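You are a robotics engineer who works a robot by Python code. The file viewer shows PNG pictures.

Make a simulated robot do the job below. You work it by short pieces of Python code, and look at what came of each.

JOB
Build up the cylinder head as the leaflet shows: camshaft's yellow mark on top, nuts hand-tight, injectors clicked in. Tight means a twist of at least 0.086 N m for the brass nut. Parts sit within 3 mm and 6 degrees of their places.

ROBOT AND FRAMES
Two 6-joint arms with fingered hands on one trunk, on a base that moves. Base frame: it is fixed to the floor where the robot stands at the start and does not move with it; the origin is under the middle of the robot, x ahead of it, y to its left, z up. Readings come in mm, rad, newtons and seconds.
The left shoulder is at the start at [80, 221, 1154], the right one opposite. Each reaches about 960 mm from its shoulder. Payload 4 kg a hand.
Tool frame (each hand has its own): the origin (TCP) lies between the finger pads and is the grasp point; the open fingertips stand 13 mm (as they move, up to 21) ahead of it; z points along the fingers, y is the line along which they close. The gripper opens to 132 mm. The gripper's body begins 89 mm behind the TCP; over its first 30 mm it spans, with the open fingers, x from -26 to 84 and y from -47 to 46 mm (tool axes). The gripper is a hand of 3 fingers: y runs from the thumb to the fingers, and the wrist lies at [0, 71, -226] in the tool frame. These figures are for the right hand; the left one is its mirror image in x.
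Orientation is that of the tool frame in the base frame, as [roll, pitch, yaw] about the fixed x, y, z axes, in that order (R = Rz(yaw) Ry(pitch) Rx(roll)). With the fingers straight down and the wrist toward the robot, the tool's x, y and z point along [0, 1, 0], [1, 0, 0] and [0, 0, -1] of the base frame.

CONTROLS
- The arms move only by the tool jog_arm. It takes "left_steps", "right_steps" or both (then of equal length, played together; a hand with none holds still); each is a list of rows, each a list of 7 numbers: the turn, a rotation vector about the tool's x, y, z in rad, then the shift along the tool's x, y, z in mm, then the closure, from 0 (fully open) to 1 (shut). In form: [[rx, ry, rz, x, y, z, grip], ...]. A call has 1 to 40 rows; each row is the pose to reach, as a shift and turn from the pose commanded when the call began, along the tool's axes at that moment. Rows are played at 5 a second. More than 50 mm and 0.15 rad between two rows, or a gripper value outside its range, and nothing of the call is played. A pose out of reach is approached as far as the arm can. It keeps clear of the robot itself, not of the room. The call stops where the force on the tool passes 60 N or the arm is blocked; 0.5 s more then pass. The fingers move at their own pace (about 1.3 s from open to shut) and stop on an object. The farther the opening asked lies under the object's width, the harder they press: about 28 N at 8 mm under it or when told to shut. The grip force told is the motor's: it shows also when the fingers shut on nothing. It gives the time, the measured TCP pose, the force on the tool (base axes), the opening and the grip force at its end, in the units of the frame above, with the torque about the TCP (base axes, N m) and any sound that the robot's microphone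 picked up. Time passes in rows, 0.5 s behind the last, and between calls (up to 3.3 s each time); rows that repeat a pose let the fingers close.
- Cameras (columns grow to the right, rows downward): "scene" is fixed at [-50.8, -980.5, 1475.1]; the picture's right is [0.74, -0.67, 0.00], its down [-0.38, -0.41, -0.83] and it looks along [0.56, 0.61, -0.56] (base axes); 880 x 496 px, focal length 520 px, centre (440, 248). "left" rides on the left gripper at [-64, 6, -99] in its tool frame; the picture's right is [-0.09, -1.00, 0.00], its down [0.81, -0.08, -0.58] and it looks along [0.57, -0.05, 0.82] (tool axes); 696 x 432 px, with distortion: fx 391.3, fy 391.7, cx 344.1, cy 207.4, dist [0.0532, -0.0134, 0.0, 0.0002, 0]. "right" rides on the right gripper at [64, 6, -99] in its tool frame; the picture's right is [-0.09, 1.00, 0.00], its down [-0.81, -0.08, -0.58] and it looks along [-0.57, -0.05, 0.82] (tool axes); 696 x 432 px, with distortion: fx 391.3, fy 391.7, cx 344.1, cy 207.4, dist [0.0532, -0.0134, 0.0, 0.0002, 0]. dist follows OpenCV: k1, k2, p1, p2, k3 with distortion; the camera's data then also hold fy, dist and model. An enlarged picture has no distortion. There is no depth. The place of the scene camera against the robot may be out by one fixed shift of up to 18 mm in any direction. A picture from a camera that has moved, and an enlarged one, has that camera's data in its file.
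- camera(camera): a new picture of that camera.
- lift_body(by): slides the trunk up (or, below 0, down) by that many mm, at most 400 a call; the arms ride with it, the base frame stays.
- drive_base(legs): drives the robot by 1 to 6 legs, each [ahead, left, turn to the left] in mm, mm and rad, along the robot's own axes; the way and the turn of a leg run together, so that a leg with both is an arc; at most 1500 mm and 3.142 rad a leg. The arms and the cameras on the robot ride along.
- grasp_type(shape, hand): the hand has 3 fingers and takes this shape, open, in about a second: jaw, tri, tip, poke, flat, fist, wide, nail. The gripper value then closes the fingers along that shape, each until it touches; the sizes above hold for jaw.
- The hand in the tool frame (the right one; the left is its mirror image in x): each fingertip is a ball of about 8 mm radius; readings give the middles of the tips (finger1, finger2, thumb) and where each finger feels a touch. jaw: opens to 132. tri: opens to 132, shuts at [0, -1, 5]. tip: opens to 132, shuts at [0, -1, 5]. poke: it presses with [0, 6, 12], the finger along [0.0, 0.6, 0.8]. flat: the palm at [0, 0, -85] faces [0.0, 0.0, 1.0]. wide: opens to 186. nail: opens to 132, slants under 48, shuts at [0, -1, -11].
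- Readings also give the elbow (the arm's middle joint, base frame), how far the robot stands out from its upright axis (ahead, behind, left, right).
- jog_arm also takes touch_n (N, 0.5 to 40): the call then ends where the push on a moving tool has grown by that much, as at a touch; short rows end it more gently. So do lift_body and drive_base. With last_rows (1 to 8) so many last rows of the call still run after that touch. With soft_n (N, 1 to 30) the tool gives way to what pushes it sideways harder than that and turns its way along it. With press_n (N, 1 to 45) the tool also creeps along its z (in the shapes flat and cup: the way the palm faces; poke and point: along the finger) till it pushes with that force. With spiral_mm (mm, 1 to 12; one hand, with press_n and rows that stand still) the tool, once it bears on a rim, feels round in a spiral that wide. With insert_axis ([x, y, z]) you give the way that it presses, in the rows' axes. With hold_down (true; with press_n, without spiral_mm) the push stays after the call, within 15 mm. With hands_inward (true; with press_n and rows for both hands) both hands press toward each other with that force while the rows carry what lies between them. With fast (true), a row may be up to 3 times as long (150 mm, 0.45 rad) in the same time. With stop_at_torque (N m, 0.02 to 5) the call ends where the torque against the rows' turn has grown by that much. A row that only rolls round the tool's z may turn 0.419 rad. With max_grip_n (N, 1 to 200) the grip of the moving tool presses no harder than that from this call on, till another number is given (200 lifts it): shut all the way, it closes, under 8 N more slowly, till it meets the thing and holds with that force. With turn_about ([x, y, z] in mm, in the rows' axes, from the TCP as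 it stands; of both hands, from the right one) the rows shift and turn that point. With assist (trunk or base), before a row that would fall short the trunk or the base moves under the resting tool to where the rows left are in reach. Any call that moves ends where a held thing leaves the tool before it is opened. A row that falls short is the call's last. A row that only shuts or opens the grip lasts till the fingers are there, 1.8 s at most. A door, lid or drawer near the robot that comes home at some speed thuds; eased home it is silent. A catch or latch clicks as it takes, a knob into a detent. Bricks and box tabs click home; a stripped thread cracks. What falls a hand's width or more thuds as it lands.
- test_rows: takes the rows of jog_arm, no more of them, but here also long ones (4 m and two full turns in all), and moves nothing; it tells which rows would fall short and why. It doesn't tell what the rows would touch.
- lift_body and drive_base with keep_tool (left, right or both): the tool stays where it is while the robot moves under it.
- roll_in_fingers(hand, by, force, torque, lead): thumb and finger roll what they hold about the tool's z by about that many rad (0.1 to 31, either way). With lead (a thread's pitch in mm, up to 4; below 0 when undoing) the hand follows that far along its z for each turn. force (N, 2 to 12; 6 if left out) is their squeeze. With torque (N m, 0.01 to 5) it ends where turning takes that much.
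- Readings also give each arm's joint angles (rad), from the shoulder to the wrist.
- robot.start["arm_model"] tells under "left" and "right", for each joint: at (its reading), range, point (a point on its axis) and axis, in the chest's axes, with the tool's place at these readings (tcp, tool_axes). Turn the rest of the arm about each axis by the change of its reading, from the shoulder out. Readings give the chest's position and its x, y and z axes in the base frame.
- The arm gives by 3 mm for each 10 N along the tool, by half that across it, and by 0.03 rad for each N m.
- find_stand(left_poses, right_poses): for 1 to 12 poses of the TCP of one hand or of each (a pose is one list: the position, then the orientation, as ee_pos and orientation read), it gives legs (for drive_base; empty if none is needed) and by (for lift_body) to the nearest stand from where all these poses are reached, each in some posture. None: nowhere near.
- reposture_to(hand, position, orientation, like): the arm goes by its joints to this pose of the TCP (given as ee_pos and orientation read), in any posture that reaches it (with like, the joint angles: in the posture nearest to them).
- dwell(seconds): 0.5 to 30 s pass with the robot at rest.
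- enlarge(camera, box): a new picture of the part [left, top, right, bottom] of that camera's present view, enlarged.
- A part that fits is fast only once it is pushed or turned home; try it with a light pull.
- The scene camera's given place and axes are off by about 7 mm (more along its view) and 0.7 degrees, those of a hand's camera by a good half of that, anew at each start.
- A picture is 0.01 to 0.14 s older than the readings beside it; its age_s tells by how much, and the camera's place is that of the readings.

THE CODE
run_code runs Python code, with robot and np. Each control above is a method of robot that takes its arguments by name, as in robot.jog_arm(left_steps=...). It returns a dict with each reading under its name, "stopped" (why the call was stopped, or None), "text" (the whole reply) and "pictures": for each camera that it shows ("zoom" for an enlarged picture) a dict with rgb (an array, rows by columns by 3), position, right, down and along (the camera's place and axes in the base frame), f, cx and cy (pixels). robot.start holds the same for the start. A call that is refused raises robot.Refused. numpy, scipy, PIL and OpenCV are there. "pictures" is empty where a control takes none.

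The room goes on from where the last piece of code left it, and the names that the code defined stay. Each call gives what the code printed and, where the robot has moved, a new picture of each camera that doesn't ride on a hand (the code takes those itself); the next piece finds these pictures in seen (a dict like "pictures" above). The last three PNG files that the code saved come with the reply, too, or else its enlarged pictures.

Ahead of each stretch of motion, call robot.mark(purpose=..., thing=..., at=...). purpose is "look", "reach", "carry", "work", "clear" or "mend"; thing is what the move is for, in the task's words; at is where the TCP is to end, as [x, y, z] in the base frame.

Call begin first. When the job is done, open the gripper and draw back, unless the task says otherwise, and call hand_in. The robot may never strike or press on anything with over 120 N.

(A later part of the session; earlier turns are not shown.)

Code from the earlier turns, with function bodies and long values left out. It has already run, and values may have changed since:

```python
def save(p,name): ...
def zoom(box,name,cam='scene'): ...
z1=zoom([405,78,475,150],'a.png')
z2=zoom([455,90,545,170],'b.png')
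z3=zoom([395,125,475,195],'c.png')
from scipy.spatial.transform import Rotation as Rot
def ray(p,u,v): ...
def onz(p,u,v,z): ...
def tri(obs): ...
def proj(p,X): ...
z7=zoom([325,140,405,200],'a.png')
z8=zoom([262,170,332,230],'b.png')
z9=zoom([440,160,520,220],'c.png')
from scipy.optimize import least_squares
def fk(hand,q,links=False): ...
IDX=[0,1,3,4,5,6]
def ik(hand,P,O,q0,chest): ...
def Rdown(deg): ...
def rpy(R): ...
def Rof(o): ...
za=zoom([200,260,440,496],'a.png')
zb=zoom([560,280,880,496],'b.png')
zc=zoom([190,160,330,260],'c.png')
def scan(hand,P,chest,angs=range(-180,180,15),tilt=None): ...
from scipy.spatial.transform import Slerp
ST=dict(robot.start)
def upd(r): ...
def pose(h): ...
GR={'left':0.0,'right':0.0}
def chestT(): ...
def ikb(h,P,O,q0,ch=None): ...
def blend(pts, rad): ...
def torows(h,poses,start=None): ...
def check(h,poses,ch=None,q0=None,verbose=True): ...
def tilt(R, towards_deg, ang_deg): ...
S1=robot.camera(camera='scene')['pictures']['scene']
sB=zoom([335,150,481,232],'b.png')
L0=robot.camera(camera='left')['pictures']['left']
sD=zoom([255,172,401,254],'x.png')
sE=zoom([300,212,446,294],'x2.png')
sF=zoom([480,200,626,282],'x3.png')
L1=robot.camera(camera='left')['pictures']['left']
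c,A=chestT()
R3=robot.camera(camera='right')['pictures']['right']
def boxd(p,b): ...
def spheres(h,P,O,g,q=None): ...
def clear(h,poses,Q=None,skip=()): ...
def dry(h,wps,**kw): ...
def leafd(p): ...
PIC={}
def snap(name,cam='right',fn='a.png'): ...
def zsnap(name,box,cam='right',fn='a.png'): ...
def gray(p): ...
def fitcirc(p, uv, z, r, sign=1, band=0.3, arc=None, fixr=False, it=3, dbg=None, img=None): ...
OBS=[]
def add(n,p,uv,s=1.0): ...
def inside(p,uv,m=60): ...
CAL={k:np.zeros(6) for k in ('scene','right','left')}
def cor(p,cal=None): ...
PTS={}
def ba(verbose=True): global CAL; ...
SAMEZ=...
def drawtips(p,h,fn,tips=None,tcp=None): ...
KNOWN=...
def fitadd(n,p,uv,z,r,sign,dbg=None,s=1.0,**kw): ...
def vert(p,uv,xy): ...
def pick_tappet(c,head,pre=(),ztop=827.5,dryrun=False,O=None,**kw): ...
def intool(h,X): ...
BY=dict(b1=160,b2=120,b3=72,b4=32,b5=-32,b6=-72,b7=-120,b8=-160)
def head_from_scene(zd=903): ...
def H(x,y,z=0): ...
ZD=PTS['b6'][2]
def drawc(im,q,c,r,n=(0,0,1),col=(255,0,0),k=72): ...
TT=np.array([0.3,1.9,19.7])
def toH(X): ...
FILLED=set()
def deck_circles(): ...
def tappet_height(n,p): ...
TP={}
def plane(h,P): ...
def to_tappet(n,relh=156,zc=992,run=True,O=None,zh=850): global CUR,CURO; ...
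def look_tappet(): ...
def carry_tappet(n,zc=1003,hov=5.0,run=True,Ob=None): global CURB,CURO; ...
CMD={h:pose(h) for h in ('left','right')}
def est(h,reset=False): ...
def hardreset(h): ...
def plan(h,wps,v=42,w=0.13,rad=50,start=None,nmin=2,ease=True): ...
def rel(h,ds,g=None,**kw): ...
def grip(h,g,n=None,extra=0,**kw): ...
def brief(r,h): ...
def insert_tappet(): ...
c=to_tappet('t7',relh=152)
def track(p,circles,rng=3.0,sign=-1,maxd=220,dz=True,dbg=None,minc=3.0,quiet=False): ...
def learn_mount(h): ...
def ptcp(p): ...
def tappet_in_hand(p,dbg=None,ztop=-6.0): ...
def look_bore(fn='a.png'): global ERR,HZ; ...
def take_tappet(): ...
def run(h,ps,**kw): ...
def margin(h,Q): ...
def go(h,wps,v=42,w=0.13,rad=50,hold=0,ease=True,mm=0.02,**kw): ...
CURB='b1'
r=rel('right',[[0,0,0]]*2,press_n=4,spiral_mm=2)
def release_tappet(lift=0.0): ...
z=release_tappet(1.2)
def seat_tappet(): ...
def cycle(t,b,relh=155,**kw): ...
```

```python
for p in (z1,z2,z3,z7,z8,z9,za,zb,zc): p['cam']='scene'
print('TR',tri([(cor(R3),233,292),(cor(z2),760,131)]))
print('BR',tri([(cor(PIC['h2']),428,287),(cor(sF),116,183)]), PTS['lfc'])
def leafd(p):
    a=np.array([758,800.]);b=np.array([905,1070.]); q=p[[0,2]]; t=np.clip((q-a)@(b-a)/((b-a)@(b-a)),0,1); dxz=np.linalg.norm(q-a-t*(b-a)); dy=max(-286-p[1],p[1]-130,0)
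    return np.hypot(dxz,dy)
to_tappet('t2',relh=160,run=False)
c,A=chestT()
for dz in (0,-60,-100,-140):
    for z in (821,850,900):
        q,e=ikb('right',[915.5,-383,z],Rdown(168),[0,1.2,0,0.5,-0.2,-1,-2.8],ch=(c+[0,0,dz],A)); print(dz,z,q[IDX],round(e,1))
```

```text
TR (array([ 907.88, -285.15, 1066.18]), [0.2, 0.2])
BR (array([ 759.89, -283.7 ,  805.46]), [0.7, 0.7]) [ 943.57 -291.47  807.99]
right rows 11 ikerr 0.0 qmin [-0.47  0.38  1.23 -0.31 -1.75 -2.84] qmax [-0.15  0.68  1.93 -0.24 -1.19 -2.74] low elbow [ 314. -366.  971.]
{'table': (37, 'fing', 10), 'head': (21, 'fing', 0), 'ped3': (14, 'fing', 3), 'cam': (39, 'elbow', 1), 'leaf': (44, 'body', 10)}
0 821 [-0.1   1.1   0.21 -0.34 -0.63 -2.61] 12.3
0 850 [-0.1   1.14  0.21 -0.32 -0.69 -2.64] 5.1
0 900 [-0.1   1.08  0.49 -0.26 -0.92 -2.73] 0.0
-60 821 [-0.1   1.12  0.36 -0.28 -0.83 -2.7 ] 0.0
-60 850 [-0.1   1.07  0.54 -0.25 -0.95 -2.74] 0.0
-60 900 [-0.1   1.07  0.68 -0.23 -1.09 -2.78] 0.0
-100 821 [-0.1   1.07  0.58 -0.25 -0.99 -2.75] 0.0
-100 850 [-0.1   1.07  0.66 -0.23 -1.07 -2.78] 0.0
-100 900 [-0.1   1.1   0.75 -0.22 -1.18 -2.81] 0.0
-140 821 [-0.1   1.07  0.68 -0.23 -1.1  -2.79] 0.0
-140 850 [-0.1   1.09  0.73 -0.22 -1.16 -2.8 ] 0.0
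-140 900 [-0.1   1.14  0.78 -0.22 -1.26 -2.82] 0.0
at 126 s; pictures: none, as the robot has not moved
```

```python
z=cycle('t2','b3',relh=158)
```

```text
right rows 11 ikerr 0.0 qmin [-0.47  0.38  1.22 -0.31 -1.75 -2.82] qmax [-0.15  0.69  1.93 -0.26 -1.2  -2.7 ] low elbow [ 314. -366.  971.]
{'table': (37, 'fing', 10), 'head': (21, 'fing', 0), 'ped3': (14, 'fing', 3), 'cam': (39, 'elbow', 1), 'leaf': (44, 'body', 10)}
t=129.0 right pos=[ 807.9 -371.8  850.2] head=164.7 z=[-0.002, -0.006, -1.0] F=[0.9, 0.0, -0.5] T=[-0.02, -0.02, 0.0] w=58.7 gf=0.0 
seen [ 807.67 -371.69  827.4 ] expected [ 806.76 -371.84  827.4 ] 17.077910826606278 0.12336108925716083 in tool [-0.18  0.24 22.8 ]
t=131.7 right pos=[ 810.1 -373.1  821.1] head=164.7 z=[-0.002, -0.006, -1.0] F=[-0.16, 0.1, 0.14] T=[-0.02, -0.01, -0.04] w=29.1 gf=6.9 
    {'right_touch': [[7.1, 17.1, 5.2], [-9.2, 17.3, 5.7], [-0.7, -15.8, 3.1]]}
held True
right rows 16 ikerr 0.0 qmin [-0.78  0.61  1.2  -0.45 -1.7  -2.78] qmax [-0.15  0.72  1.62 -0.28 -1.18 -2.51] low elbow [ 333. -271. 1017.]
{'table': (26, 'fing', 0), 'head': (14, 'fing', 15), 'ped2': (23, 'fing', 10), 'ped3': (41, 'fore', 0), 'leaf': (42, 'body', 0)}
t=135.4 right pos=[627.8 -46.7 928.5] head=182.1 z=[-0.002, -0.002, -1.0] F=[-0.4, 0.6, -0.5] T=[-0.02, -0.01, 0.02] w=28.7 gf=7.3 
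    {'right_touch': [[7.4, 17.6, 5.5], [-8.9, 17.2, 4.9], [-0.9, -14.9, 4.3]]}
track [ 0.3  -0.51  0.16] inliers 141 / 143
in hand [-1.37  2.27 -6.66] bottom rel. bore [1.31 0.24 7.28] tcp above deck 26.1
t=136.8 right pos=[624.6 -47.7 919.3] head=182.1 z=[-0.001, -0.002, -1.0] F=[0.5, 0.0, -0.4] T=[0.0, 0.0, -0.01] w=28.6 gf=6.5 
    {'right_touch': [[7.4, 17.0, 5.3], [-8.9, 17.9, 4.3], [-1.3, -15.6, 4.2]]}
track [-0.64  1.32  1.04] inliers 167 / 210
in hand [-1.44  2.18 -6.63] bottom rel. bore [-0.94 -0.06 -2.94] tcp above deck 15.9
t=138.0 right pos=[624.4 -47.7 919.5] head=182.1 z=[-0.001, -0.002, -1.0] F=[0.24, 0.19, -0.43] T=[0.0, 0.0, 0.01] w=44.1 gf=0.1 
top above deck 11.1 16.9 0.02
at 138 s; pictures: scene, a.png, b.png
```

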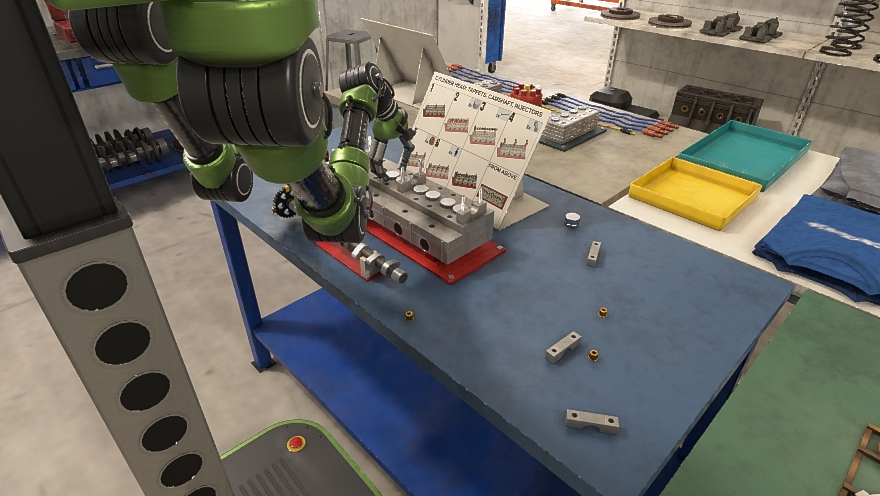

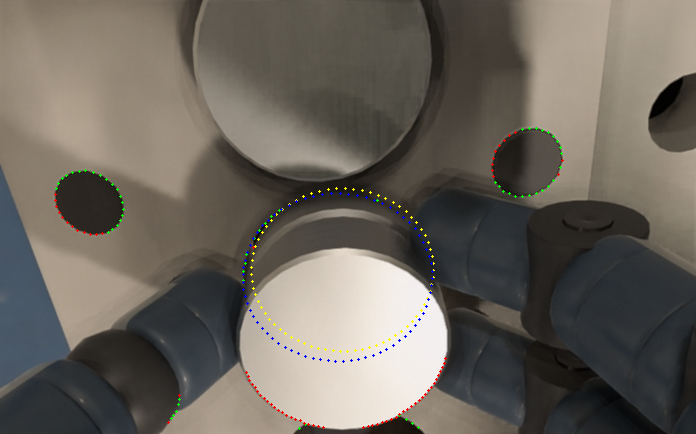

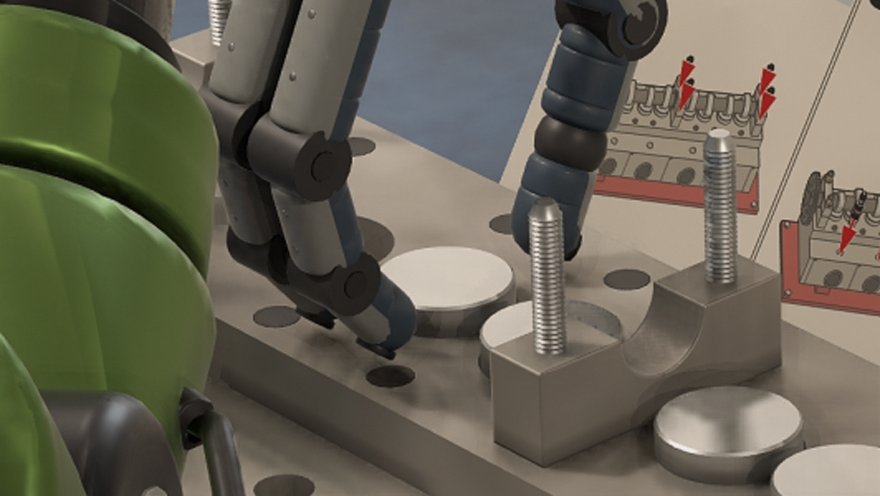

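```python
qE=cor(sE); qD=cor(sD)
print('plate',onz(qE,409,420,801.5),onz(qD,333,411,801.5))
for z in (845,850,855,860,865):
    a=onz(qE,622,399,z); m=onz(qE,247,147,z); s=onz(qD,208,180,z); print(z,a,m,s,np.linalg.norm(a-m))
c,A=chestT()
for dz in (0,60,120):
    print('dz',dz)
    for P in ([418,-80,850],[418,-80,960],[500,-80,1020],[626,-80,1010],[626,-80,930]):
        q,e=ikb('right',P,Rdown(182),[-0.8,0.3,0,2,-0.5,-1.6,-2.4],ch=(c+[0,0,dz],A)); print('  ',P,q[IDX],round(e,1),(A@fk('right',q,True)[2][3]+c+[0,0,dz]).round())
```

```text
plate [ 407.03 -237.05  801.5 ] [397.36 -17.31 801.5 ]
845 [ 436.04 -322.13  845.  ] [ 427.04 -110.99  845.  ] [417.59 106.36 845.  ] 211.33142828698564
850 [ 432.11 -327.37  850.  ] [ 423.18 -117.91  850.  ] [413.81  97.72 850.  ] 209.6514536747597
855 [ 428.18 -332.61  855.  ] [ 419.32 -124.82  855.  ] [410.02  89.07 855.  ] 207.9714790625336
860 [ 424.24 -337.84  860.  ] [ 415.46 -131.74  860.  ] [406.23  80.43 860.  ] 206.29150445030754
865 [ 420.31 -343.08  865.  ] [ 411.6  -138.66  865.  ] [402.45  71.78 865.  ] 204.6115298380816
dz 0
   [418, -80, 850] [-1.09  0.15  1.94 -0.6  -1.68 -2.27] 0.0 [ 203. -363.  939.]
   [418, -80, 960] [-1.09  0.31  2.1  -0.64 -1.93 -2.46] 0.0 [ 229. -312.  959.]
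   [500, -80, 1020] [-0.92  0.51  1.99 -0.57 -1.95 -2.61] 0.0 [ 289. -272.  995.]
   [626, -80, 1010] [-0.73  0.66  1.66 -0.44 -1.73 -2.64] 0.0 [ 352. -270. 1031.]
   [626, -80, 930] [-0.73  0.55  1.59 -0.43 -1.57 -2.56] 0.0 [ 328. -291. 1004.]
dz 60
   [418, -80, 850] [-1.09  0.1   1.82 -0.6  -1.54 -2.18] 0.0 [ 194. -380.  995.]
   [418, -80, 960] [-1.09  0.21  2.02 -0.61 -1.8  -2.36] 0.0 [ 213. -343. 1006.]
   [500, -80, 1020] [-0.92  0.4   1.95 -0.55 -1.82 -2.53] 0.0 [ 268. -300. 1034.]
   [626, -80, 1010] [-0.73  0.57  1.61 -0.43 -1.61 -2.58] 0.0 [ 334. -286. 1070.]
   [626, -80, 930] [-0.73  0.48  1.51 -0.43 -1.44 -2.5 ] 0.0 [ 314. -304. 1051.]
dz 120
   [418, -80, 850] [-1.09  0.07  1.67 -0.61 -1.39 -2.08] 0.0 [ 190. -388. 1053.]
   [418, -80, 960] [-1.09  0.14  1.93 -0.6  -1.65 -2.26] 0.0 [ 201. -367. 1058.]
   [500, -80, 1020] [-0.92  0.31  1.88 -0.53 -1.69 -2.44] 0.0 [ 250. -324. 1079.]
   [626, -80, 1010] [-0.73  0.5   1.54 -0.43 -1.48 -2.52] 0.0 [ 318. -300. 1114.]
   [626, -80, 930] [-0.73  0.45  1.39 -0.45 -1.3  -2.43] 0.0 [ 305. -313. 1103.]
at 138 s; pictures: none, as the robot has not moved
```

```python
def lift(by,**kw):
    r=upd(robot.lift_body(by=by,**kw))
    for h in ('left','right'):
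        CMD[h]=(CMD[h][0]+[0,0,by],CMD[h][1]); est(h,reset=True); brief(r,h)
    return r
CUR='t1'; O1=Rdown(166); CURO=O1; c=TP['t1']; Ph=np.array([c[0],c[1],926])-1.7*O1[:,1]
P,O0=pose('right')
wps=[((P[0],P[1],992),O0,0.6),((675,-350,992),Rdown(174),0.55),((820,-392,975),Rdown(168),0.55),(Ph,O1,0.55)]
ps,Q=dry('right',wps,rad=50)
robot.mark(purpose='reach',thing='tappet',at=[round(Ph[0]),round(Ph[1]),822])
go('right',wps,rad=50); lift(-75); c=look_tappet(); print(ST['right_joint angles'],ST['left_elbow'])
```

```text
right rows 17 ikerr 0.0 qmin [-0.78  0.47  0.59 -0.45 -1.75 -2.91] qmax [-0.11  1.07  1.94 -0.2  -1.01 -2.52] low elbow [ 356. -387.  988.]
{'head': (21, 'fing', 0), 'ped2': (12, 'fing', 3), 'ped3': (12, 'fing', 8), 'cam': (41, 'elbow', 6), 'leaf': (45, 'body', 16)}
t=142.7 right pos=[ 918.6 -382.8  923.6] head=166.3 z=[0.003, -0.001, -1.0] F=[0.4, -0.2, 0.0] T=[0.02, -0.01, 0.02] w=58.2 gf=0.1 
t=144.2 left pos=[450.1 317.  986.1] head=256.4 z=[0.18, 0.189, -0.965] F=[0.5, -0.1, 0.3] T=[0.0, -0.01, 0.0] w=132.0 gf=0.0 
t=144.2 right pos=[ 917.7 -383.   850.4] head=166.3 z=[0.003, -0.001, -1.0] F=[0.4, 0.0, -0.1] T=[0.0, 0.01, -0.02] w=58.2 gf=0.2 
seen [ 915.51 -382.76  827.4 ] expected [ 914.41 -382.84  827.4 ] 17.29074882612925 0.06312031636007731 in tool [ 0.29  2.27 22.99]
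[-0.106, 1.059, 0.0, 0.618, -0.264, -1.021, -2.724] [270.2, 100.3, 884.0]
at 144 s; pictures: scene, a.png
```

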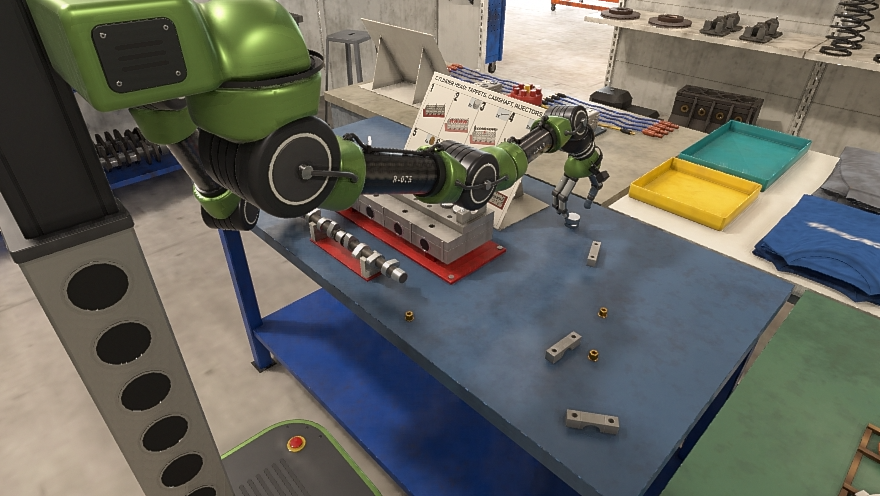

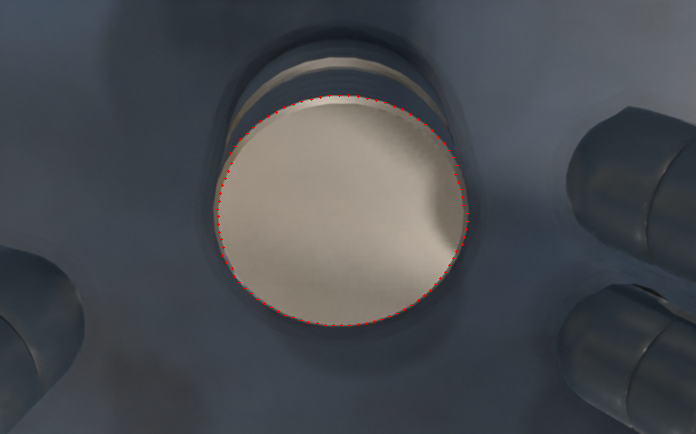

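```python
if take_tappet():
    CURB='b2'; O1=Rdown(182.4); Pb=H(0,120,7)-O1@TT
    robot.mark(purpose='carry',thing='tappet into bore 2',at=(Pb-[0,0,12]).round().tolist())
    lift(135)
    wps=[((800,-390,990),Rdown(168),None),((665,-340,1003),Rdown(175),None),((Pb[0],Pb[1]-3,1003),O1,None),(Pb+[0,0,25],O1,None),(Pb,O1,None)]
    ps,Q=dry('right',wps,rad=50); go('right',wps,rad=50); look_bore()
    if np.linalg.norm(ERR[:2])<6.5:
        s=seat_tappet()
        if s: release_tappet(s)
```

```text
t=147.2 right pos=[ 913.9 -382.1  819.2] head=166.3 z=[0.003, -0.001, -1.0] F=[0.04, 0.13, -0.07] T=[0.0, 0.02, 0.01] w=28.6 gf=6.7 
    {'right_touch': [[8.9, 15.8, 4.9], [-8.4, 16.2, 4.9], [-0.3, -16.5, 3.5]]}
held True
t=149.5 left pos=[ 451.   315.3 1121.2] head=256.3 z=[0.179, 0.187, -0.966] F=[-0.1, -0.1, 0.3] T=[0.02, 0.01, 0.01] w=132.0 gf=0.2 
    {'right_touch': [[9.4, 15.8, 5.1], [-8.8, 16.5, 4.3], [0.1, -15.7, 3.8]]}
t=149.5 right pos=[ 914.8 -380.2  953.9] head=166.3 z=[0.003, -0.001, -1.0] F=[-0.3, -0.2, -0.8] T=[0.0, -0.04, 0.0] w=28.3 gf=7.3 
    {'right_touch': [[9.4, 15.8, 5.1], [-8.8, 16.5, 4.3], [0.1, -15.7, 3.8]]}
right rows 18 ikerr 0.0 qmin [-0.84  0.38  0.73 -0.49 -1.64 -2.88] qmax [-0.11  0.96  1.92 -0.21 -1.04 -2.36] low elbow [ 325. -387. 1031.]
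{'head': (14, 'fing', 17), 'ped1': (31, 'fing', 17), 'ped2': (23, 'fing', 11), 'ped3': (22, 'fing', 6), 'leaf': (48, 'body', 0)}
t=154.4 right pos=[621.4   1.9 930. ] head=182.5 z=[0.001, -0.003, -1.0] F=[0.3, 0.6, -1.0] T=[-0.01, -0.02, -0.01] w=28.2 gf=6.5 
    {'right_touch': [[9.1, 16.1, 5.8], [-9.0, 14.4, 4.8], [-0.4, -16.1, 4.0]]}
track [-0.56 -0.43  0.66] inliers 97 / 124
in hand [ 2.22  1.46 -8.41] bottom rel. bore [-0.58 -3.76 10.24] tcp above deck 27.3
t=155.6 right pos=[623.8   3.8 919.3] head=182.5 z=[0.001, -0.001, -1.0] F=[-1.4, -1.1, 0.9] T=[-0.01, 0.0, -0.02] w=28.2 gf=6.5 
    {'right_touch': [[9.1, 16.4, 4.5], [-8.1, 15.8, 5.3], [0.1, -16.1, 4.1]]}
track [-0.35 -0.33 -0.28] inliers 101 / 123
in hand [ 2.19  1.7  -8.6 ] bottom rel. bore [ 1.2  -0.69  0.55] tcp above deck 17.4
t=172.1 right pos=[622.9   3.7 916.3] head=182.5 z=[0.009, -0.007, -1.0] F=[-0.32, -0.46, 2.17] T=[-0.01, 0.05, -0.01] w=28.2 gf=7.2 
    {'right_touch': [[8.5, 17.4, 5.1], [-9.6, 16.5, 8.9], [0.3, -16.1, 3.9]], 'the right tool went since the first touch': [-1.0, -0.6, -2.9]}
track [-0.89  0.36  0.2 ] inliers 88 / 112
in hand [ 2.71  1.7  -8.67] bottom rel. bore [-0.05 -1.74 -2.93] tcp above deck 13.9
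t=172.9 right pos=[621.7   2.2 915.8] head=182.5 z=[0.009, -0.007, -1.0] F=[1.6, -0.8, 3.5] T=[0.01, 0.04, 0.02] w=34.2 gf=0.0 
    {'right_touch': [[9.5, 23.9, 13.8], [-13.4, 21.6, 13.6], None]}
top above deck 8.3 16.7 0.03
at 173 s; pictures: scene, a.png, b.png
```

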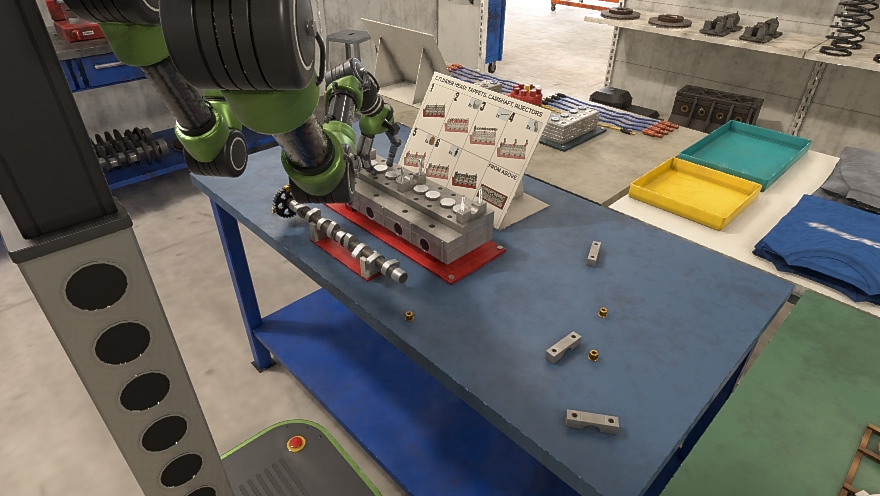

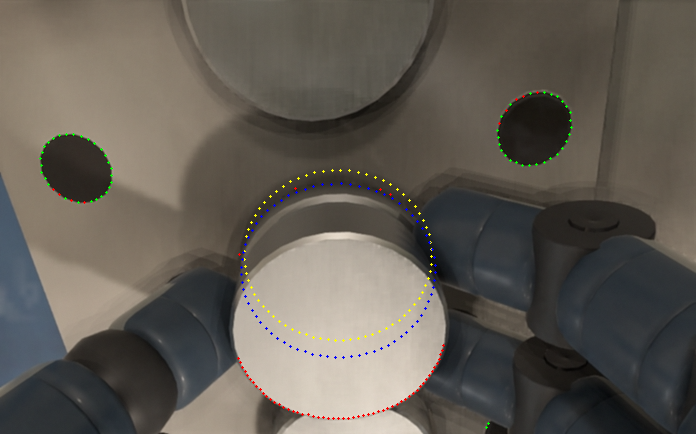

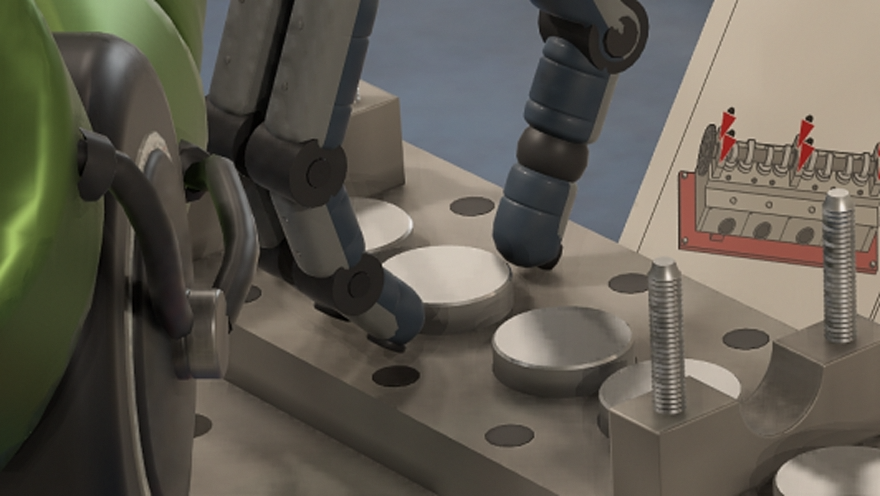

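```python
for p in (z8,): pass
q=cor(z8); ax=np.array([-np.sin(np.radians(2.45)),np.cos(np.radians(2.45)),0]); ex=np.array([ax[1],-ax[0],0]); M0=np.array([419.3,-124.8,855])
def onplane(q,uv,X0,n):
    o,d=ray(q,*uv); return o+d*((X0-o)@n)/(d@n)
holes=[(407,187),(332,217),(307,297),(357,346),(457,239)]
for yl in (205,210,215,220):
    X0=M0+ax*yl; Pn=np.array([onplane(q,uv,X0,ax)-X0 for uv in holes]); E=np.c_[Pn@ex,Pn[:,2]]
    s=least_squares(lambda x:np.linalg.norm(E-x[:2],axis=1)-x[2],[0,0,25]); c=s.x[:2]
    ang=np.degrees(np.arctan2(*(E-c).T))
    m=[onplane(q,uv,X0+ax*-1,ax)-X0 for uv in ((356,147),(366,177))]; m=np.array([[v@ex,v[2]] for v in m])-c
    tt=[onplane(q,uv,X0,ax)-X0 for uv in ((508,232),(360,399),(413,134))]; tt=[np.hypot(v@ex-c[0],v[2]-c[1]).round(1) for v in tt]
    print(yl,s.x,ang.round(1),'mark',m.round(1).tolist(),np.degrees(np.arctan2(*m.T)).round(1),tt)
for tl in (0,15,25,35):
    print('tilt',tl); O=tilt(Rdown(-87.6),2.4,tl); q0=np.array(ST['left_joint angles'])
    for P in ([410,97,890],[410,97,960],[460,99,1030],[617,104,1035],[617,104,963]):
        qq,e=ikb('left',P,O,q0); c,A=chestT(); print('  ',P,qq[IDX],round(e,1),(A@fk('left',qq,True)[2][3]+c).round())
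```

```text
205 [-3.37  3.27 24.87] [  28.3  -30.9  -90.8 -150.3   90.2] mark [[-2.2, 40.4], [-0.7, 30.2]] [-3.1 -1.4] [np.float64(41.7), np.float64(41.5), np.float64(41.0)]
210 [-0.91  0.31 24.99] [  28.3  -30.9  -90.8 -150.3   90.2] mark [[-2.2, 40.6], [-0.7, 30.4]] [-3.  -1.4] [np.float64(41.9), np.float64(41.7), np.float64(41.2)]
215 [ 1.55 -2.65 25.11] [  28.3  -30.9  -90.8 -150.3   90.2] mark [[-2.2, 40.8], [-0.7, 30.5]] [-3.  -1.4] [np.float64(42.1), np.float64(41.9), np.float64(41.4)]
220 [ 4.   -5.61 25.23] [  28.3  -30.9  -90.8 -150.3   90.2] mark [[-2.2, 41.0], [-0.7, 30.7]] [-3.  -1.4] [np.float64(42.3), np.float64(42.1), np.float64(41.6)]
tilt 0
   [410, 97, 890] [ 0.11 -0.27  2.31 -0.74 -1.88 -1.94] 0.0 [ 93. -11. 993.]
   [410, 97, 960] [ 0.11 -0.2   2.47 -0.79 -2.01 -2.11] 8.8 [121.  -8. 990.]
   [460, 99, 1030] [ 0.09 -0.03  2.48 -0.86 -2.01 -2.24] 40.8 [184.  -1. 989.]
   [617, 104, 1035] [ 0.06  0.39  1.95 -0.85 -2.01 -2.15] 26.6 [ 334.    9. 1033.]
   [617, 104, 963] [ 0.07  0.35  1.83 -0.79 -2.   -2.01] 0.0 [ 318.    9. 1025.]
tilt 15
   [410, 97, 890] [ 0.13 -0.45  2.42 -0.67 -1.62 -1.73] 0.0 [  28.  -21. 1011.]
   [410, 97, 960] [ 0.12 -0.34  2.57 -0.7  -1.83 -1.89] 3.3 [ 66. -15. 999.]
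   [460, 99, 1030] [ 0.11 -0.06  2.57 -0.78 -2.01 -2.08] 8.6 [170.  -2. 988.]
   [617, 104, 1035] [ 0.08  0.32  2.1  -0.77 -1.99 -2.  ] 0.0 [ 309.    9. 1021.]
   [617, 104, 963] [ 0.08  0.2   2.02 -0.72 -1.84 -1.85] 0.0 [ 267.    6. 1005.]
tilt 25
   [410, 97, 890] [ 0.15 -0.58  2.45 -0.66 -1.39 -1.57] 0.0 [ -16.  -31. 1031.]
   [410, 97, 960] [ 0.11 -0.46  2.57 -0.69 -1.62 -1.7 ] 17.7 [  23.  -19. 1012.]
   [460, 99, 1030] [ 0.1  -0.1   2.57 -0.76 -1.94 -1.95] 22.4 [156.  -3. 988.]
   [617, 104, 1035] [ 0.08  0.21  2.21 -0.72 -1.87 -1.87] 0.0 [ 272.    7. 1007.]
   [617, 104, 963] [ 0.08  0.09  2.11 -0.69 -1.7  -1.73] 0.0 [228.   3. 995.]
tilt 35
   [410, 97, 890] [ 0.18 -0.7   2.44 -0.68 -1.14 -1.39] 0.0 [ -54.  -43. 1054.]
   [410, 97, 960] [ 0.12 -0.65  2.57 -0.71 -1.31 -1.45] 21.4 [ -39.  -29. 1043.]
   [460, 99, 1030] [ 0.06 -0.23  2.57 -0.76 -1.74 -1.72] 39.5 [108.  -7. 991.]
   [617, 104, 1035] [ 0.08  0.1   2.29 -0.68 -1.71 -1.73] 0.0 [231.   4. 996.]
   [617, 104, 963] [ 0.08 -0.02  2.18 -0.67 -1.53 -1.59] 0.0 [187.  -1. 989.]
at 173 s; pictures: none, as the robot has not moved
```

```python
c,A=chestT()
for dz in (80,120,160):
  for tl in (10,20):
    print('dz',dz,'tilt',tl); O=tilt(Rdown(-87.6),2.4,tl); q0=np.array(ST['left_joint angles']); ch=(c+[0,0,dz],A)
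    for P in ([410,91,885],[410,91,960],[470,99,1030],[540,99,1035],[617,98,1035],[617,98,960]):
        qq,e=ikb('left',P,O,q0,ch); print('  ',P,qq[IDX],round(e,1),(A@fk('left',qq,True)[2][3]+ch[0]).round())
```

```text
dz 80 tilt 10
   [410, 91, 885] [ 0.09 -0.44  2.17 -0.69 -1.52 -1.61] 0.0 [  32.  -16. 1089.]
   [410, 91, 960] [ 0.09 -0.4   2.37 -0.69 -1.71 -1.76] 0.0 [  45.  -15. 1085.]
   [470, 99, 1030] [ 0.1  -0.13  2.38 -0.74 -1.91 -1.95] 0.0 [ 145.   -5. 1068.]
   [540, 99, 1035] [ 0.08  0.06  2.19 -0.75 -1.92 -1.94] 0.0 [ 214.    2. 1073.]
   [617, 98, 1035] [ 0.06  0.24  1.95 -0.74 -1.89 -1.89] 0.0 [ 281.    5. 1090.]
   [617, 98, 960] [ 0.06  0.16  1.82 -0.71 -1.73 -1.74] 0.0 [ 253.    3. 1081.]
dz 80 tilt 20
   [410, 91, 885] [ 0.11 -0.55  2.21 -0.7  -1.32 -1.46] 0.0 [  -6.  -22. 1105.]
   [410, 91, 960] [ 0.11 -0.53  2.41 -0.67 -1.5  -1.6 ] 0.0 [   1.  -21. 1102.]
   [470, 99, 1030] [ 0.11 -0.26  2.45 -0.68 -1.74 -1.8 ] 0.0 [  99.  -10. 1072.]
   [540, 99, 1035] [ 0.08 -0.06  2.28 -0.7  -1.78 -1.8 ] 0.0 [ 173.   -2. 1068.]
   [617, 98, 1035] [ 0.06  0.13  2.06 -0.7  -1.76 -1.77] 0.0 [ 244.    3. 1078.]
   [617, 98, 960] [ 0.06  0.05  1.92 -0.69 -1.6  -1.63] 0.0 [ 214.    1. 1073.]
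dz 120 tilt 10
   [410, 91, 885] [ 0.09 -0.44  2.05 -0.69 -1.43 -1.53] 0.0 [  32.  -16. 1129.]
   [410, 91, 960] [ 0.09 -0.43  2.27 -0.69 -1.61 -1.68] 0.0 [  36.  -16. 1128.]
   [470, 99, 1030] [ 0.1  -0.19  2.3  -0.71 -1.81 -1.85] 0.0 [ 122.   -7. 1110.]
   [540, 99, 1035] [ 0.08  0.    2.12 -0.72 -1.83 -1.85] 0.0 [ 194.   -0. 1110.]
   [617, 98, 1035] [ 0.06  0.19  1.89 -0.72 -1.81 -1.81] 0.0 [ 264.    4. 1124.]
   [617, 98, 960] [ 0.06  0.13  1.73 -0.7  -1.65 -1.67] 0.0 [ 243.    3. 1118.]
dz 120 tilt 20
   [410, 91, 885] [ 0.11 -0.54  2.08 -0.72 -1.24 -1.38] 0.0 [  -3.  -22. 1144.]
   [410, 91, 960] [ 0.11 -0.55  2.31 -0.68 -1.4  -1.52] 0.0 [  -5.  -22. 1144.]
   [470, 99, 1030] [ 0.11 -0.31  2.37 -0.67 -1.63 -1.71] 0.0 [  78.  -13. 1116.]
   [540, 99, 1035] [ 0.08 -0.11  2.21 -0.69 -1.68 -1.72] 0.0 [ 152.   -4. 1108.]
   [617, 98, 1035] [ 0.06  0.09  1.99 -0.69 -1.67 -1.69] 0.0 [ 226.    2. 1115.]
   [617, 98, 960] [ 0.06  0.03  1.83 -0.69 -1.51 -1.55] 0.0 [ 205.    0. 1111.]
dz 160 tilt 10
   [410, 91, 885] [ 0.09 -0.42  1.93 -0.71 -1.35 -1.46] 0.0 [  37.  -16. 1168.]
   [410, 91, 960] [ 0.09 -0.44  2.16 -0.69 -1.51 -1.6 ] 0.0 [  32.  -16. 1169.]
   [470, 99, 1030] [ 0.1  -0.23  2.21 -0.69 -1.71 -1.77] 0.0 [ 107.   -9. 1151.]
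   [540, 99, 1035] [ 0.08 -0.04  2.04 -0.7  -1.74 -1.77] 0.0 [ 178.   -1. 1149.]
   [617, 98, 1035] [ 0.06  0.16  1.81 -0.7  -1.72 -1.73] 0.0 [ 251.    3. 1160.]
   [617, 98, 960] [ 0.06  0.12  1.63 -0.69 -1.56 -1.6 ] 0.0 [ 238.    2. 1157.]
dz 160 tilt 20
   [410, 91, 885] [ 0.11 -0.52  1.95 -0.75 -1.16 -1.3 ] 0.0 [   4.  -21. 1180.]
   [410, 91, 960] [ 0.11 -0.55  2.19 -0.7  -1.31 -1.45] 0.0 [  -6.  -22. 1185.]
   [470, 99, 1030] [ 0.11 -0.35  2.27 -0.67 -1.53 -1.63] 0.0 [  64.  -14. 1160.]
   [540, 99, 1035] [ 0.08 -0.15  2.12 -0.68 -1.58 -1.64] 0.0 [ 138.   -5. 1148.]
   [617, 98, 1035] [ 0.06  0.05  1.91 -0.69 -1.58 -1.62] 0.0 [ 213.    1. 1152.]
   [617, 98, 960] [ 0.06  0.02  1.73 -0.7  -1.42 -1.48] 0.0 [ 200.   -0. 1151.]
at 173 s; pictures: none, as the robot has not moved
```

```python
def resample(h,ps,n):
    P0,O0=CMD[h]; Ps=np.array([P0]+[p[0] for p in ps]); Gs=[GR[h]]+[p[2] for p in ps]; sl=Slerp(np.arange(len(Ps)),Rot.from_matrix([O0]+[p[1] for p in ps]))
    return [(np.array([np.interp(t,np.arange(len(Ps)),Ps[:,k]) for k in range(3)]),sl(t).as_matrix(),float(np.interp(t,np.arange(len(Ps)),Gs))) for t in np.linspace(0,len(ps),n+1)[1:]]
def run2(pl,pr,**kw):
    n=max(len(pl),len(pr)); D={'left':pl if len(pl)==n else resample('left',pl,n),'right':pr if len(pr)==n else resample('right',pr,n)}
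    for h,ps in D.items():
        e,Q=check(h,ps,verbose=False)
        if e>1 or margin(h,Q).min()<0.02: check(h,ps); raise RuntimeError('ik '+h)
    r=upd(robot.jog_arm(**{h+'_steps':torows(h,ps,start=CMD[h]) for h,ps in D.items()},**kw))
    short=any('out of reach' in k for k in r)
    for h,ps in D.items():
        GR[h]=ps[-1][2]; odd=r.get('stopped') is not None or any(k in kw for k in ('press_n','soft_n'))
        turned=Rot.from_matrix(ps[-1][1]@CMD[h][1].T).magnitude()>0.02
        if short or (odd and (turned or 'measured one' in str(r.get('stopped')))): hardreset(h)
        else: CMD[h]=(np.array(ps[-1][0],float),ps[-1][1]); est(h,reset=odd)
        brief(r,h)
    if short: raise RuntimeError('short')
    return r
def shape(h,s):
    r=upd(robot.grasp_type(shape=s,hand=h)); GR[h]=0; print(s,r[h+'_grip_width'],ST[h+'_fingertips']); return r
robot.mark(purpose='clear',thing='tappet in bore 2',at=[622,2,1016])
lift(100)
OL=tilt(Rdown(-87.6),2.4,8); OR=Rdown(182.4)
shape('right','tip')
wl=[((425,170,1060),OL,0.4),((411,91,990),OL,0.66),((411,91,935),OL,0.68)]
wr=[((540,-70,1016),OR,0.3),((423,-175,985),OR,0.52),((423,-175,925),OR,0.55)]
pl,Q=dry('left',wl); pr,Q=dry('right',wr)
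robot.mark(purpose='reach',thing='camshaft',at=[423,-165,857])
run2(pl,pr); print(ST['right_fingertips'],ST['left_fingertips'])
snap('cR','right','a.png'); snap('cL','left','b.png')
```

```text
t=174.9 left pos=[ 453.2  317.6 1220.1] head=256.3 z=[0.179, 0.187, -0.966] F=[-0.2, -0.3, -0.2] T=[-0.01, 0.05, 0.02] w=132.0 gf=0.0 
t=174.9 right pos=[ 623.1    2.6 1015.4] head=182.5 z=[0.01, -0.007, -1.0] F=[-0.3, -0.2, 0.3] T=[0.02, 0.02, -0.03] w=45.4 gf=0.1 
tip 130.6 [[11.2, 72.8, 5.5], [-12.0, 72.0, 4.4], [-0.2, -73.0, 4.6]]
left rows 11 ikerr 0.0 qmin [ 0.09 -0.4   2.24 -0.7  -1.85 -2.76] qmax [ 0.69  0.28  2.47 -0.43 -1.63 -1.7 ] low elbow [ 164.    0. 1088.]
{'cam': (35, 'fing', 10), 'spr': (23, 'thumb', 10)}
right rows 10 ikerr 0.0 qmin [-0.94 -0.12  1.29 -0.54 -1.57 -2.41] qmax [-0.85  0.59  2.08 -0.5  -1.38 -2.28] low elbow [ 161. -443. 1088.]
{'ped2': (42, 'thumb', 4), 'cam': (27, 'fing', 9)}
t=179.3 left pos=[410.8  90.  934.2] head=272.5 z=[0.143, 0.005, -0.99] F=[0.0, 0.0, -0.3] T=[0.01, 0.02, -0.03] w=43.2 gf=0.1 
t=179.3 right pos=[ 419.6 -174.8  922.2] head=181.9 z=[0.004, 0.002, -1.0] F=[0.8, -0.6, -0.5] T=[-0.03, 0.01, 0.01] w=59.8 gf=0.2 
[[11.7, 38.4, 4.9], [-11.8, 37.9, 5.2], [0.3, -39.5, 4.4]] [[-11.9, 28.6, 4.9], [12.2, 28.8, 5.1], [-0.5, -29.8, 3.7]]
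at 179 s; pictures: scene, a.png, b.png
```

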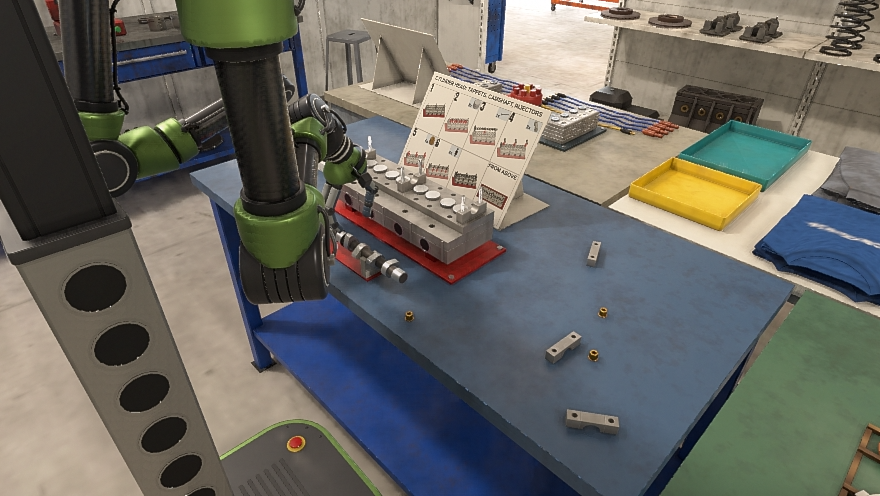

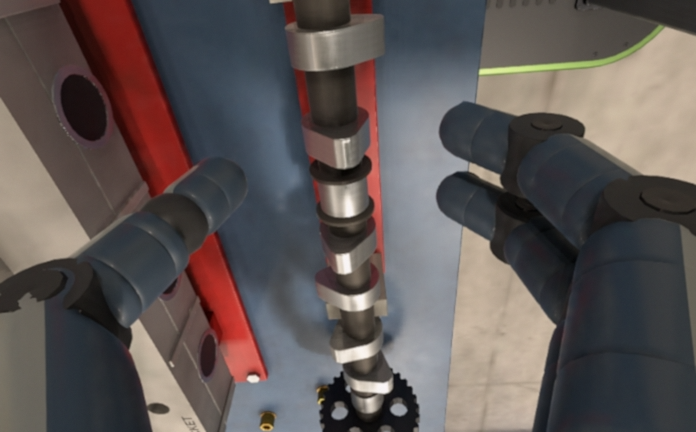

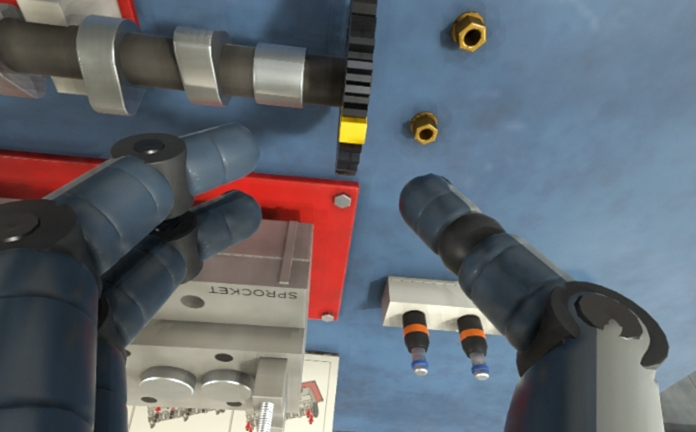

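```python
zsnap('cRa',[230,0,470,240],'right','a.png'); zsnap('cLa',[220,0,520,220],'left','b.png'); zsnap('cLb',[130,260,510,432],'left','c.png'); zsnap('cRb',[220,230,460,432],'right',None)
```

```text
at 179 s; pictures: a.png, b.png, c.png
```

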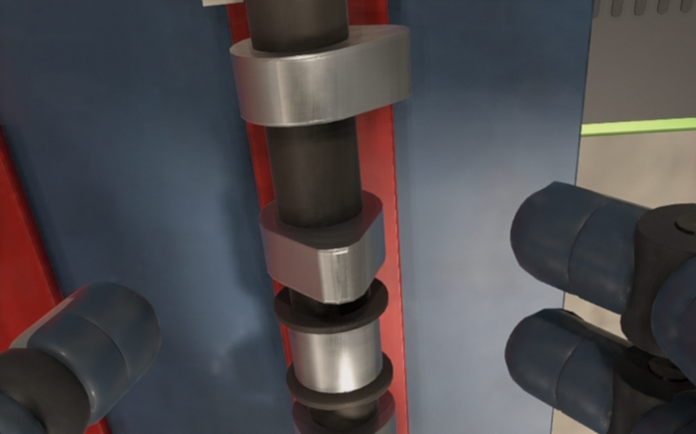

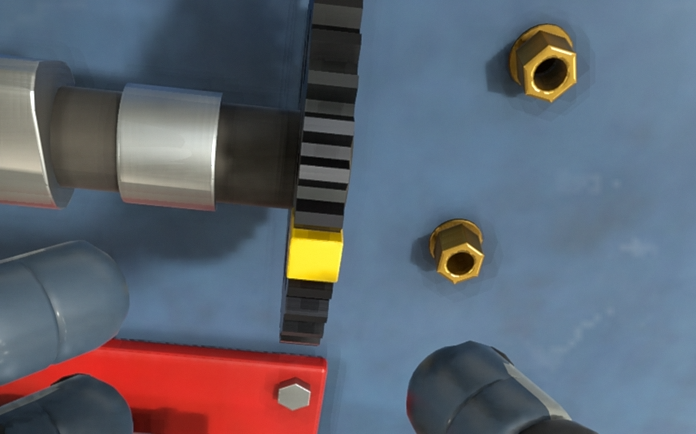

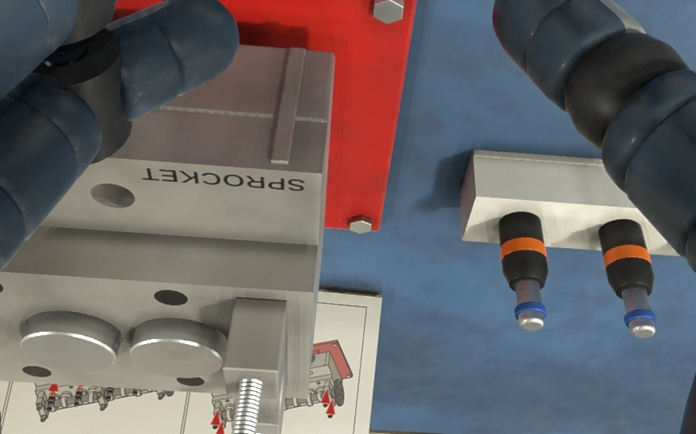

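```python
cLa,cLb,cRa,cRb=PIC['cLa'],PIC['cLb'],PIC['cRa'],PIC['cRb']
add('bNL',cLa,(294,397),1.5); add('bNL',PIC['cR'],(254,379),1); add('n4',cLa,(459,264)); add('n6',cLa,(550,75)); add('n6',L1,(47,20)); add('n4',PIC['cR'],(267,424),1.5)
add('i4',cLb,(531,325),2); add('i3',cLb,(643,332),2); add('bFL',cLb,(360,226),1.5); add('bFL',L1,(151,238),1)
add('dN160',cLb,(171,297),1.5); add('dN160',sB,(148,118),1); add('dF160',cLb,(190,381),1.5); add('dF160',sB,(290,66),1); add('h1',cLb,(113,195),1.5)
SAMEZ[-1]+=['dN160','dF160']
add('mk',cLa,(314,255),2); add('mk',z8,(350,136),2)
P,O=pose('left'); print([proj(cor(PIC['cL']),P+O@np.array(t)) for t in ST['left_fingertips']])
drawtips(PIC['cL'],'left','a.png')
ba(False)
for n in ('bNL','bFL','n4','n6','i4','i3','dN160','dF160','h1','mk','b6','t2'): print(n,PTS[n],toH(PTS[n]))
```

```text
[array([255.21, 142.05]), array([257.22, 207.47]), array([439.17, 192.32])]
[255.21 142.05] 26.7002090502983
[257.22 207.47] 23.865296730831986
[439.17 192.32] 24.85628499689103
scene [-3.23  2.77 -4.88] [-0.15 -0.32 -0.56] +- [3.43 2.94 1.78] [0.15 0.17 0.09]
right [1.36 1.81 0.41] [-0.37  0.18 -0.13] +- [0.57 0.54 0.77] [0.11 0.11 0.13]
left [ 9.79 -0.29 -0.63] [ 0.52 -0.63 -0.15] +- [2.14 1.3  1.45] [0.25 0.34 0.18]
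bNL [520.19 107.13 812.91] [-97.27 228.98 -90.02]
bFL [677.41 112.65 812.91] [ 60.04 227.74 -90.01]
n4 [519.02 189.31 813.58] [-94.91 311.13 -89.35]
n6 [426.36 169.66 813.58] [-188.33  295.48  -89.35]
i4 [633.06 187.42 879.  ] [ 18.95 304.34 -23.92]
i3 [631.24 237.46 879.  ] [ 19.27 354.41 -23.93]
dN160 [586.1   40.92 903.27] [-34.26 160.     0.35]
dF160 [661.22  43.47 903.27] [ 40.9  159.32   0.34]
h1 [552.83  19.14 885.41] [-68.44 139.67 -17.51]
mk [412.67  99.76 891.75] [-205.    226.23  -11.18]
b6 [ 630.07 -189.47  903.26] [ -0.23 -72.07   0.33]
t2 [ 806.55 -371.85  827.55] [ 168.26 -261.87  -75.37]
at 179 s; pictures: a.png
```

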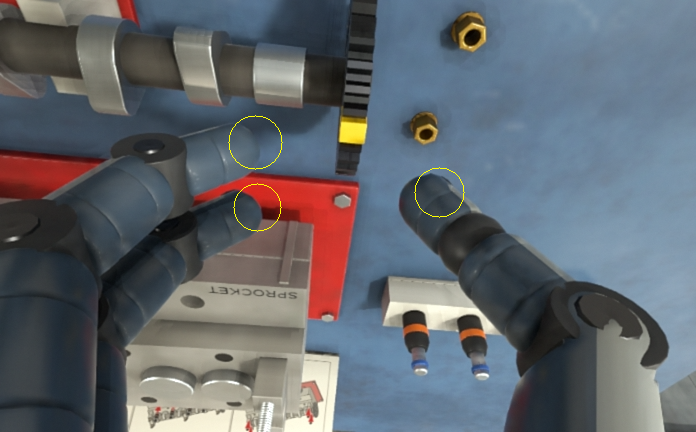

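```python
P,O=pose('left'); tp=[P+O@np.array(t) for t in ST['left_fingertips']]
for p in (L0,L1): p['tcp']=None
KNOWN+=[(tp[0],PIC['cL'],232,150,0.8),(tp[1],PIC['cL'],237,214,0.8),(tp[2],PIC['cL'],425,199,0.8)]
import inspect
_src=None
def ba(verbose=True):
    global CAL
    cnt={}
    for n,p,u,v,s in OBS: cnt.setdefault(n,[]).append((p,u,v))
    names=[n for n in cnt if len({tuple(np.round(o[0]['position'],-1)) for o in cnt[n]})>1]
    obs=[o for o in OBS if o[0] in names]; ix={n:i for i,n in enumerate(names)}
    pics={id(o[1]):o[1] for o in obs}; pics.update({id(o[1]):o[1] for o in KNOWN})
    keyof=lambda p: tuple(np.round(p['position'],1))
    stations=sorted({keyof(p) for p in pics.values() if p['cam']!='scene'}); si={k:i for i,k in enumerate(stations)}; N=len(names)
    x0=np.concatenate([CAL[k] for k in ('scene','right','left')]+[tri([(cor(p),u,v) for p,u,v in cnt[n]])[0] for n in names]+[np.zeros(6*len(stations))])
    def f(x,det=False):
        cal={k:x[6*i:6*i+6] for i,k in enumerate(('scene','right','left'))}; X=x[18:18+3*N].reshape(-1,3); D=x[18+3*N:].reshape(-1,6); res=[]
        cp={k:cor(p,cal if p['cam']=='scene' else {p['cam']:cal[p['cam']]+D[si[keyof(p)]]}) for k,p in pics.items()}
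        for n,p,u,v,s in obs:
            q=cp[id(p)]; d=np.linalg.norm(X[ix[n]]-q['position']); mm=d/q['f']
            res+=list((proj(q,X[ix[n]])-[u,v])*mm/(1 if det else np.hypot(s*mm,0.15)))
        for Xk,p,u,v,s in KNOWN:
            q=cor(p,cal); mm=np.linalg.norm(Xk-q['position'])/q['f']; res+=list((proj(q,Xk)-[u,v])*mm/(1 if det else s))
        if det: return np.array(res).reshape(-1,2)
        for grp in SAMEZ:
            zs=np.array([X[ix[n],2] for n in grp if n in ix])
            if len(zs)>1: res+=list((zs-zs.mean())/0.1)
        res+=list(cal['scene'][:3]/12)+list(cal['scene'][3:]/0.01)
        for k in ('right','left'): res+=list(cal[k][:3]/4)+list(cal[k][3:]/0.007)
        res+=list((D[:,:3]/0.8).ravel())+list((D[:,3:]/0.0025).ravel())
        return np.array(res)
    s=least_squares(f,x0,x_scale=np.r_[[1,1,1,.003,.003,.003]*3,np.ones(3*N),[1,1,1,.003,.003,.003]*len(stations)],loss='soft_l1',f_scale=2,max_nfev=25)
    CAL={k:s.x[6*i:6*i+6] for i,k in enumerate(('scene','right','left'))}
    for n in names: PTS[n]=s.x[18:18+3*N].reshape(-1,3)[ix[n]]
    for i,k in enumerate(CAL): print(k,CAL[k][:3],np.degrees(CAL[k][3:]))
    R=f(s.x,True); print('big res',[(o[0],o[1]['cam'],R[i].round(1).tolist()) for i,o in enumerate(obs) if np.linalg.norm(R[i])>0.8]); print('known',R[len(obs):].round(1).tolist())
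    for k,dd in zip(stations,s.x[18+3*N:].reshape(-1,6)): print('  station',np.round(k),dd[:3],np.degrees(dd[3:]))
ba()
for n in ('bNL','bFL','n4','n6','i4','i3','dN160','dF160','h1','mk','b6','b2','t2'): print(n,PTS[n],toH(PTS[n]))
drawtips(PIC['cL'],'left','a.png')
```

```text
scene [-1.64  0.2  -3.69] [-0.31 -0.43 -0.5 ]
right [1.08 1.84 1.4 ] [-0.23  0.35 -0.16]
left [11.35 -0.93 -2.67] [ 0.52 -1.6   0.3 ]
big res [('n3', 'right', [1.2, -1.1]), ('i1', 'scene', [-1.4, -0.9]), ('i1', 'left', [-0.3, 1.1]), ('i2', 'scene', [-1.1, 0.1]), ('i2', 'left', [0.0, 1.2]), ('i3', 'left', [1.5, 1.5]), ('i4', 'left', [5.4, 0.7]), ('i2', 'left', [0.3, 0.8]), ('n4', 'scene', [0.1, 17.5]), ('n4', 'left', [-28.8, 0.3]), ('bNL', 'scene', [0.0, -1.0]), ('bNL', 'left', [-0.3, -1.8]), ('bNL', 'right', [-2.4, 2.1]), ('n4', 'left', [0.6, 38.4]), ('n6', 'left', [0.1, 0.8]), ('n6', 'left', [-3.1, -57.8]), ('n4', 'right', [12.7, -14.1]), ('i4', 'left', [-1.4, -2.0]), ('i3', 'left', [-0.2, -2.5]), ('bFL', 'left', [-1.2, -1.1]), ('bFL', 'left', [15.0, -0.7]), ('mk', 'scene', [1.2, -1.4])]
known [[-0.6, -0.2], [0.2, -0.3], [0.6, 0.4], [0.2, 0.7], [-0.5, 0.3], [-0.1, -0.7], [0.3, -0.7], [-2.9, -1.2]]
  station [ 269. -152. 1309.] [-0.17 -0.1   0.01] [ 0.05 -0.04 -0.06]
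  station [ 297.  530. 1150.] [ 0.27  0.83 -0.03] [-0.22  0.06 -0.12]
  station [ 334.   79. 1025.] [3.6  1.37 8.01] [-0.02  0.02  0.67]
  station [ 374.  302. 1150.] [ -0.19   0.55 -16.03] [ 0.08 -0.14 -0.16]
  station [ 416. -239. 1023.] [-0.21  0.14 -0.09] [-0.01 -0.04 -0.02]
  station [ 632. -254. 1048.] [ 0.27 -0.2  -0.2 ] [-0.05  0.05 -0.02]
  station [ 640. -478.  928.] [ 0.11  0.04 -0.07] [-0.01  0.01  0.01]
  station [ 646. -479. 1046.] [0.03 0.45 0.8 ] [-0.06  0.04  0.04]
  station [ 700. -459.  971.] [ 0.06 -0.09  0.04] [0.05 0.02 0.02]
  station [ 702. -454.  922.] [-0.24 -1.42 -0.04] [ 0.07 -0.01 -0.  ]
bNL [520.31 108.01 812.23] [-97.11 229.85 -90.7 ]
bFL [675.08 108.07 812.26] [ 57.51 223.26 -90.67]
n4 [504.   164.77 812.16] [-110.97  287.25  -90.77]
n6 [403.5  163.26 812.13] [-211.45  290.06  -90.8 ]
i4 [627.42 180.28 881.19] [ 13.   297.45 -21.74]
i3 [625.63 229.15 881.18] [ 13.32 346.35 -21.75]
dN160 [585.31  40.9  902.37] [-35.06 160.01  -0.56]
dF160 [659.46  41.96 902.4 ] [ 39.07 157.88  -0.53]
h1 [552.9   20.32 883.72] [-68.31 140.83 -19.21]
mk [415.02 103.33 890.09] [-202.51  229.7   -12.83]
b6 [ 629.59 -189.35  902.38] [ -0.7  -71.93  -0.55]
b2 [620.71   1.72 902.37] [ -1.37 119.35  -0.55]
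t2 [ 806.48 -370.97  825.94] [ 168.22 -260.98  -76.99]
[231.76 147.78] 26.221263101613584
[237.72 212.08] 23.504048516952523
[416.27 195.43] 24.76717875076237
at 179 s; pictures: a.png
```

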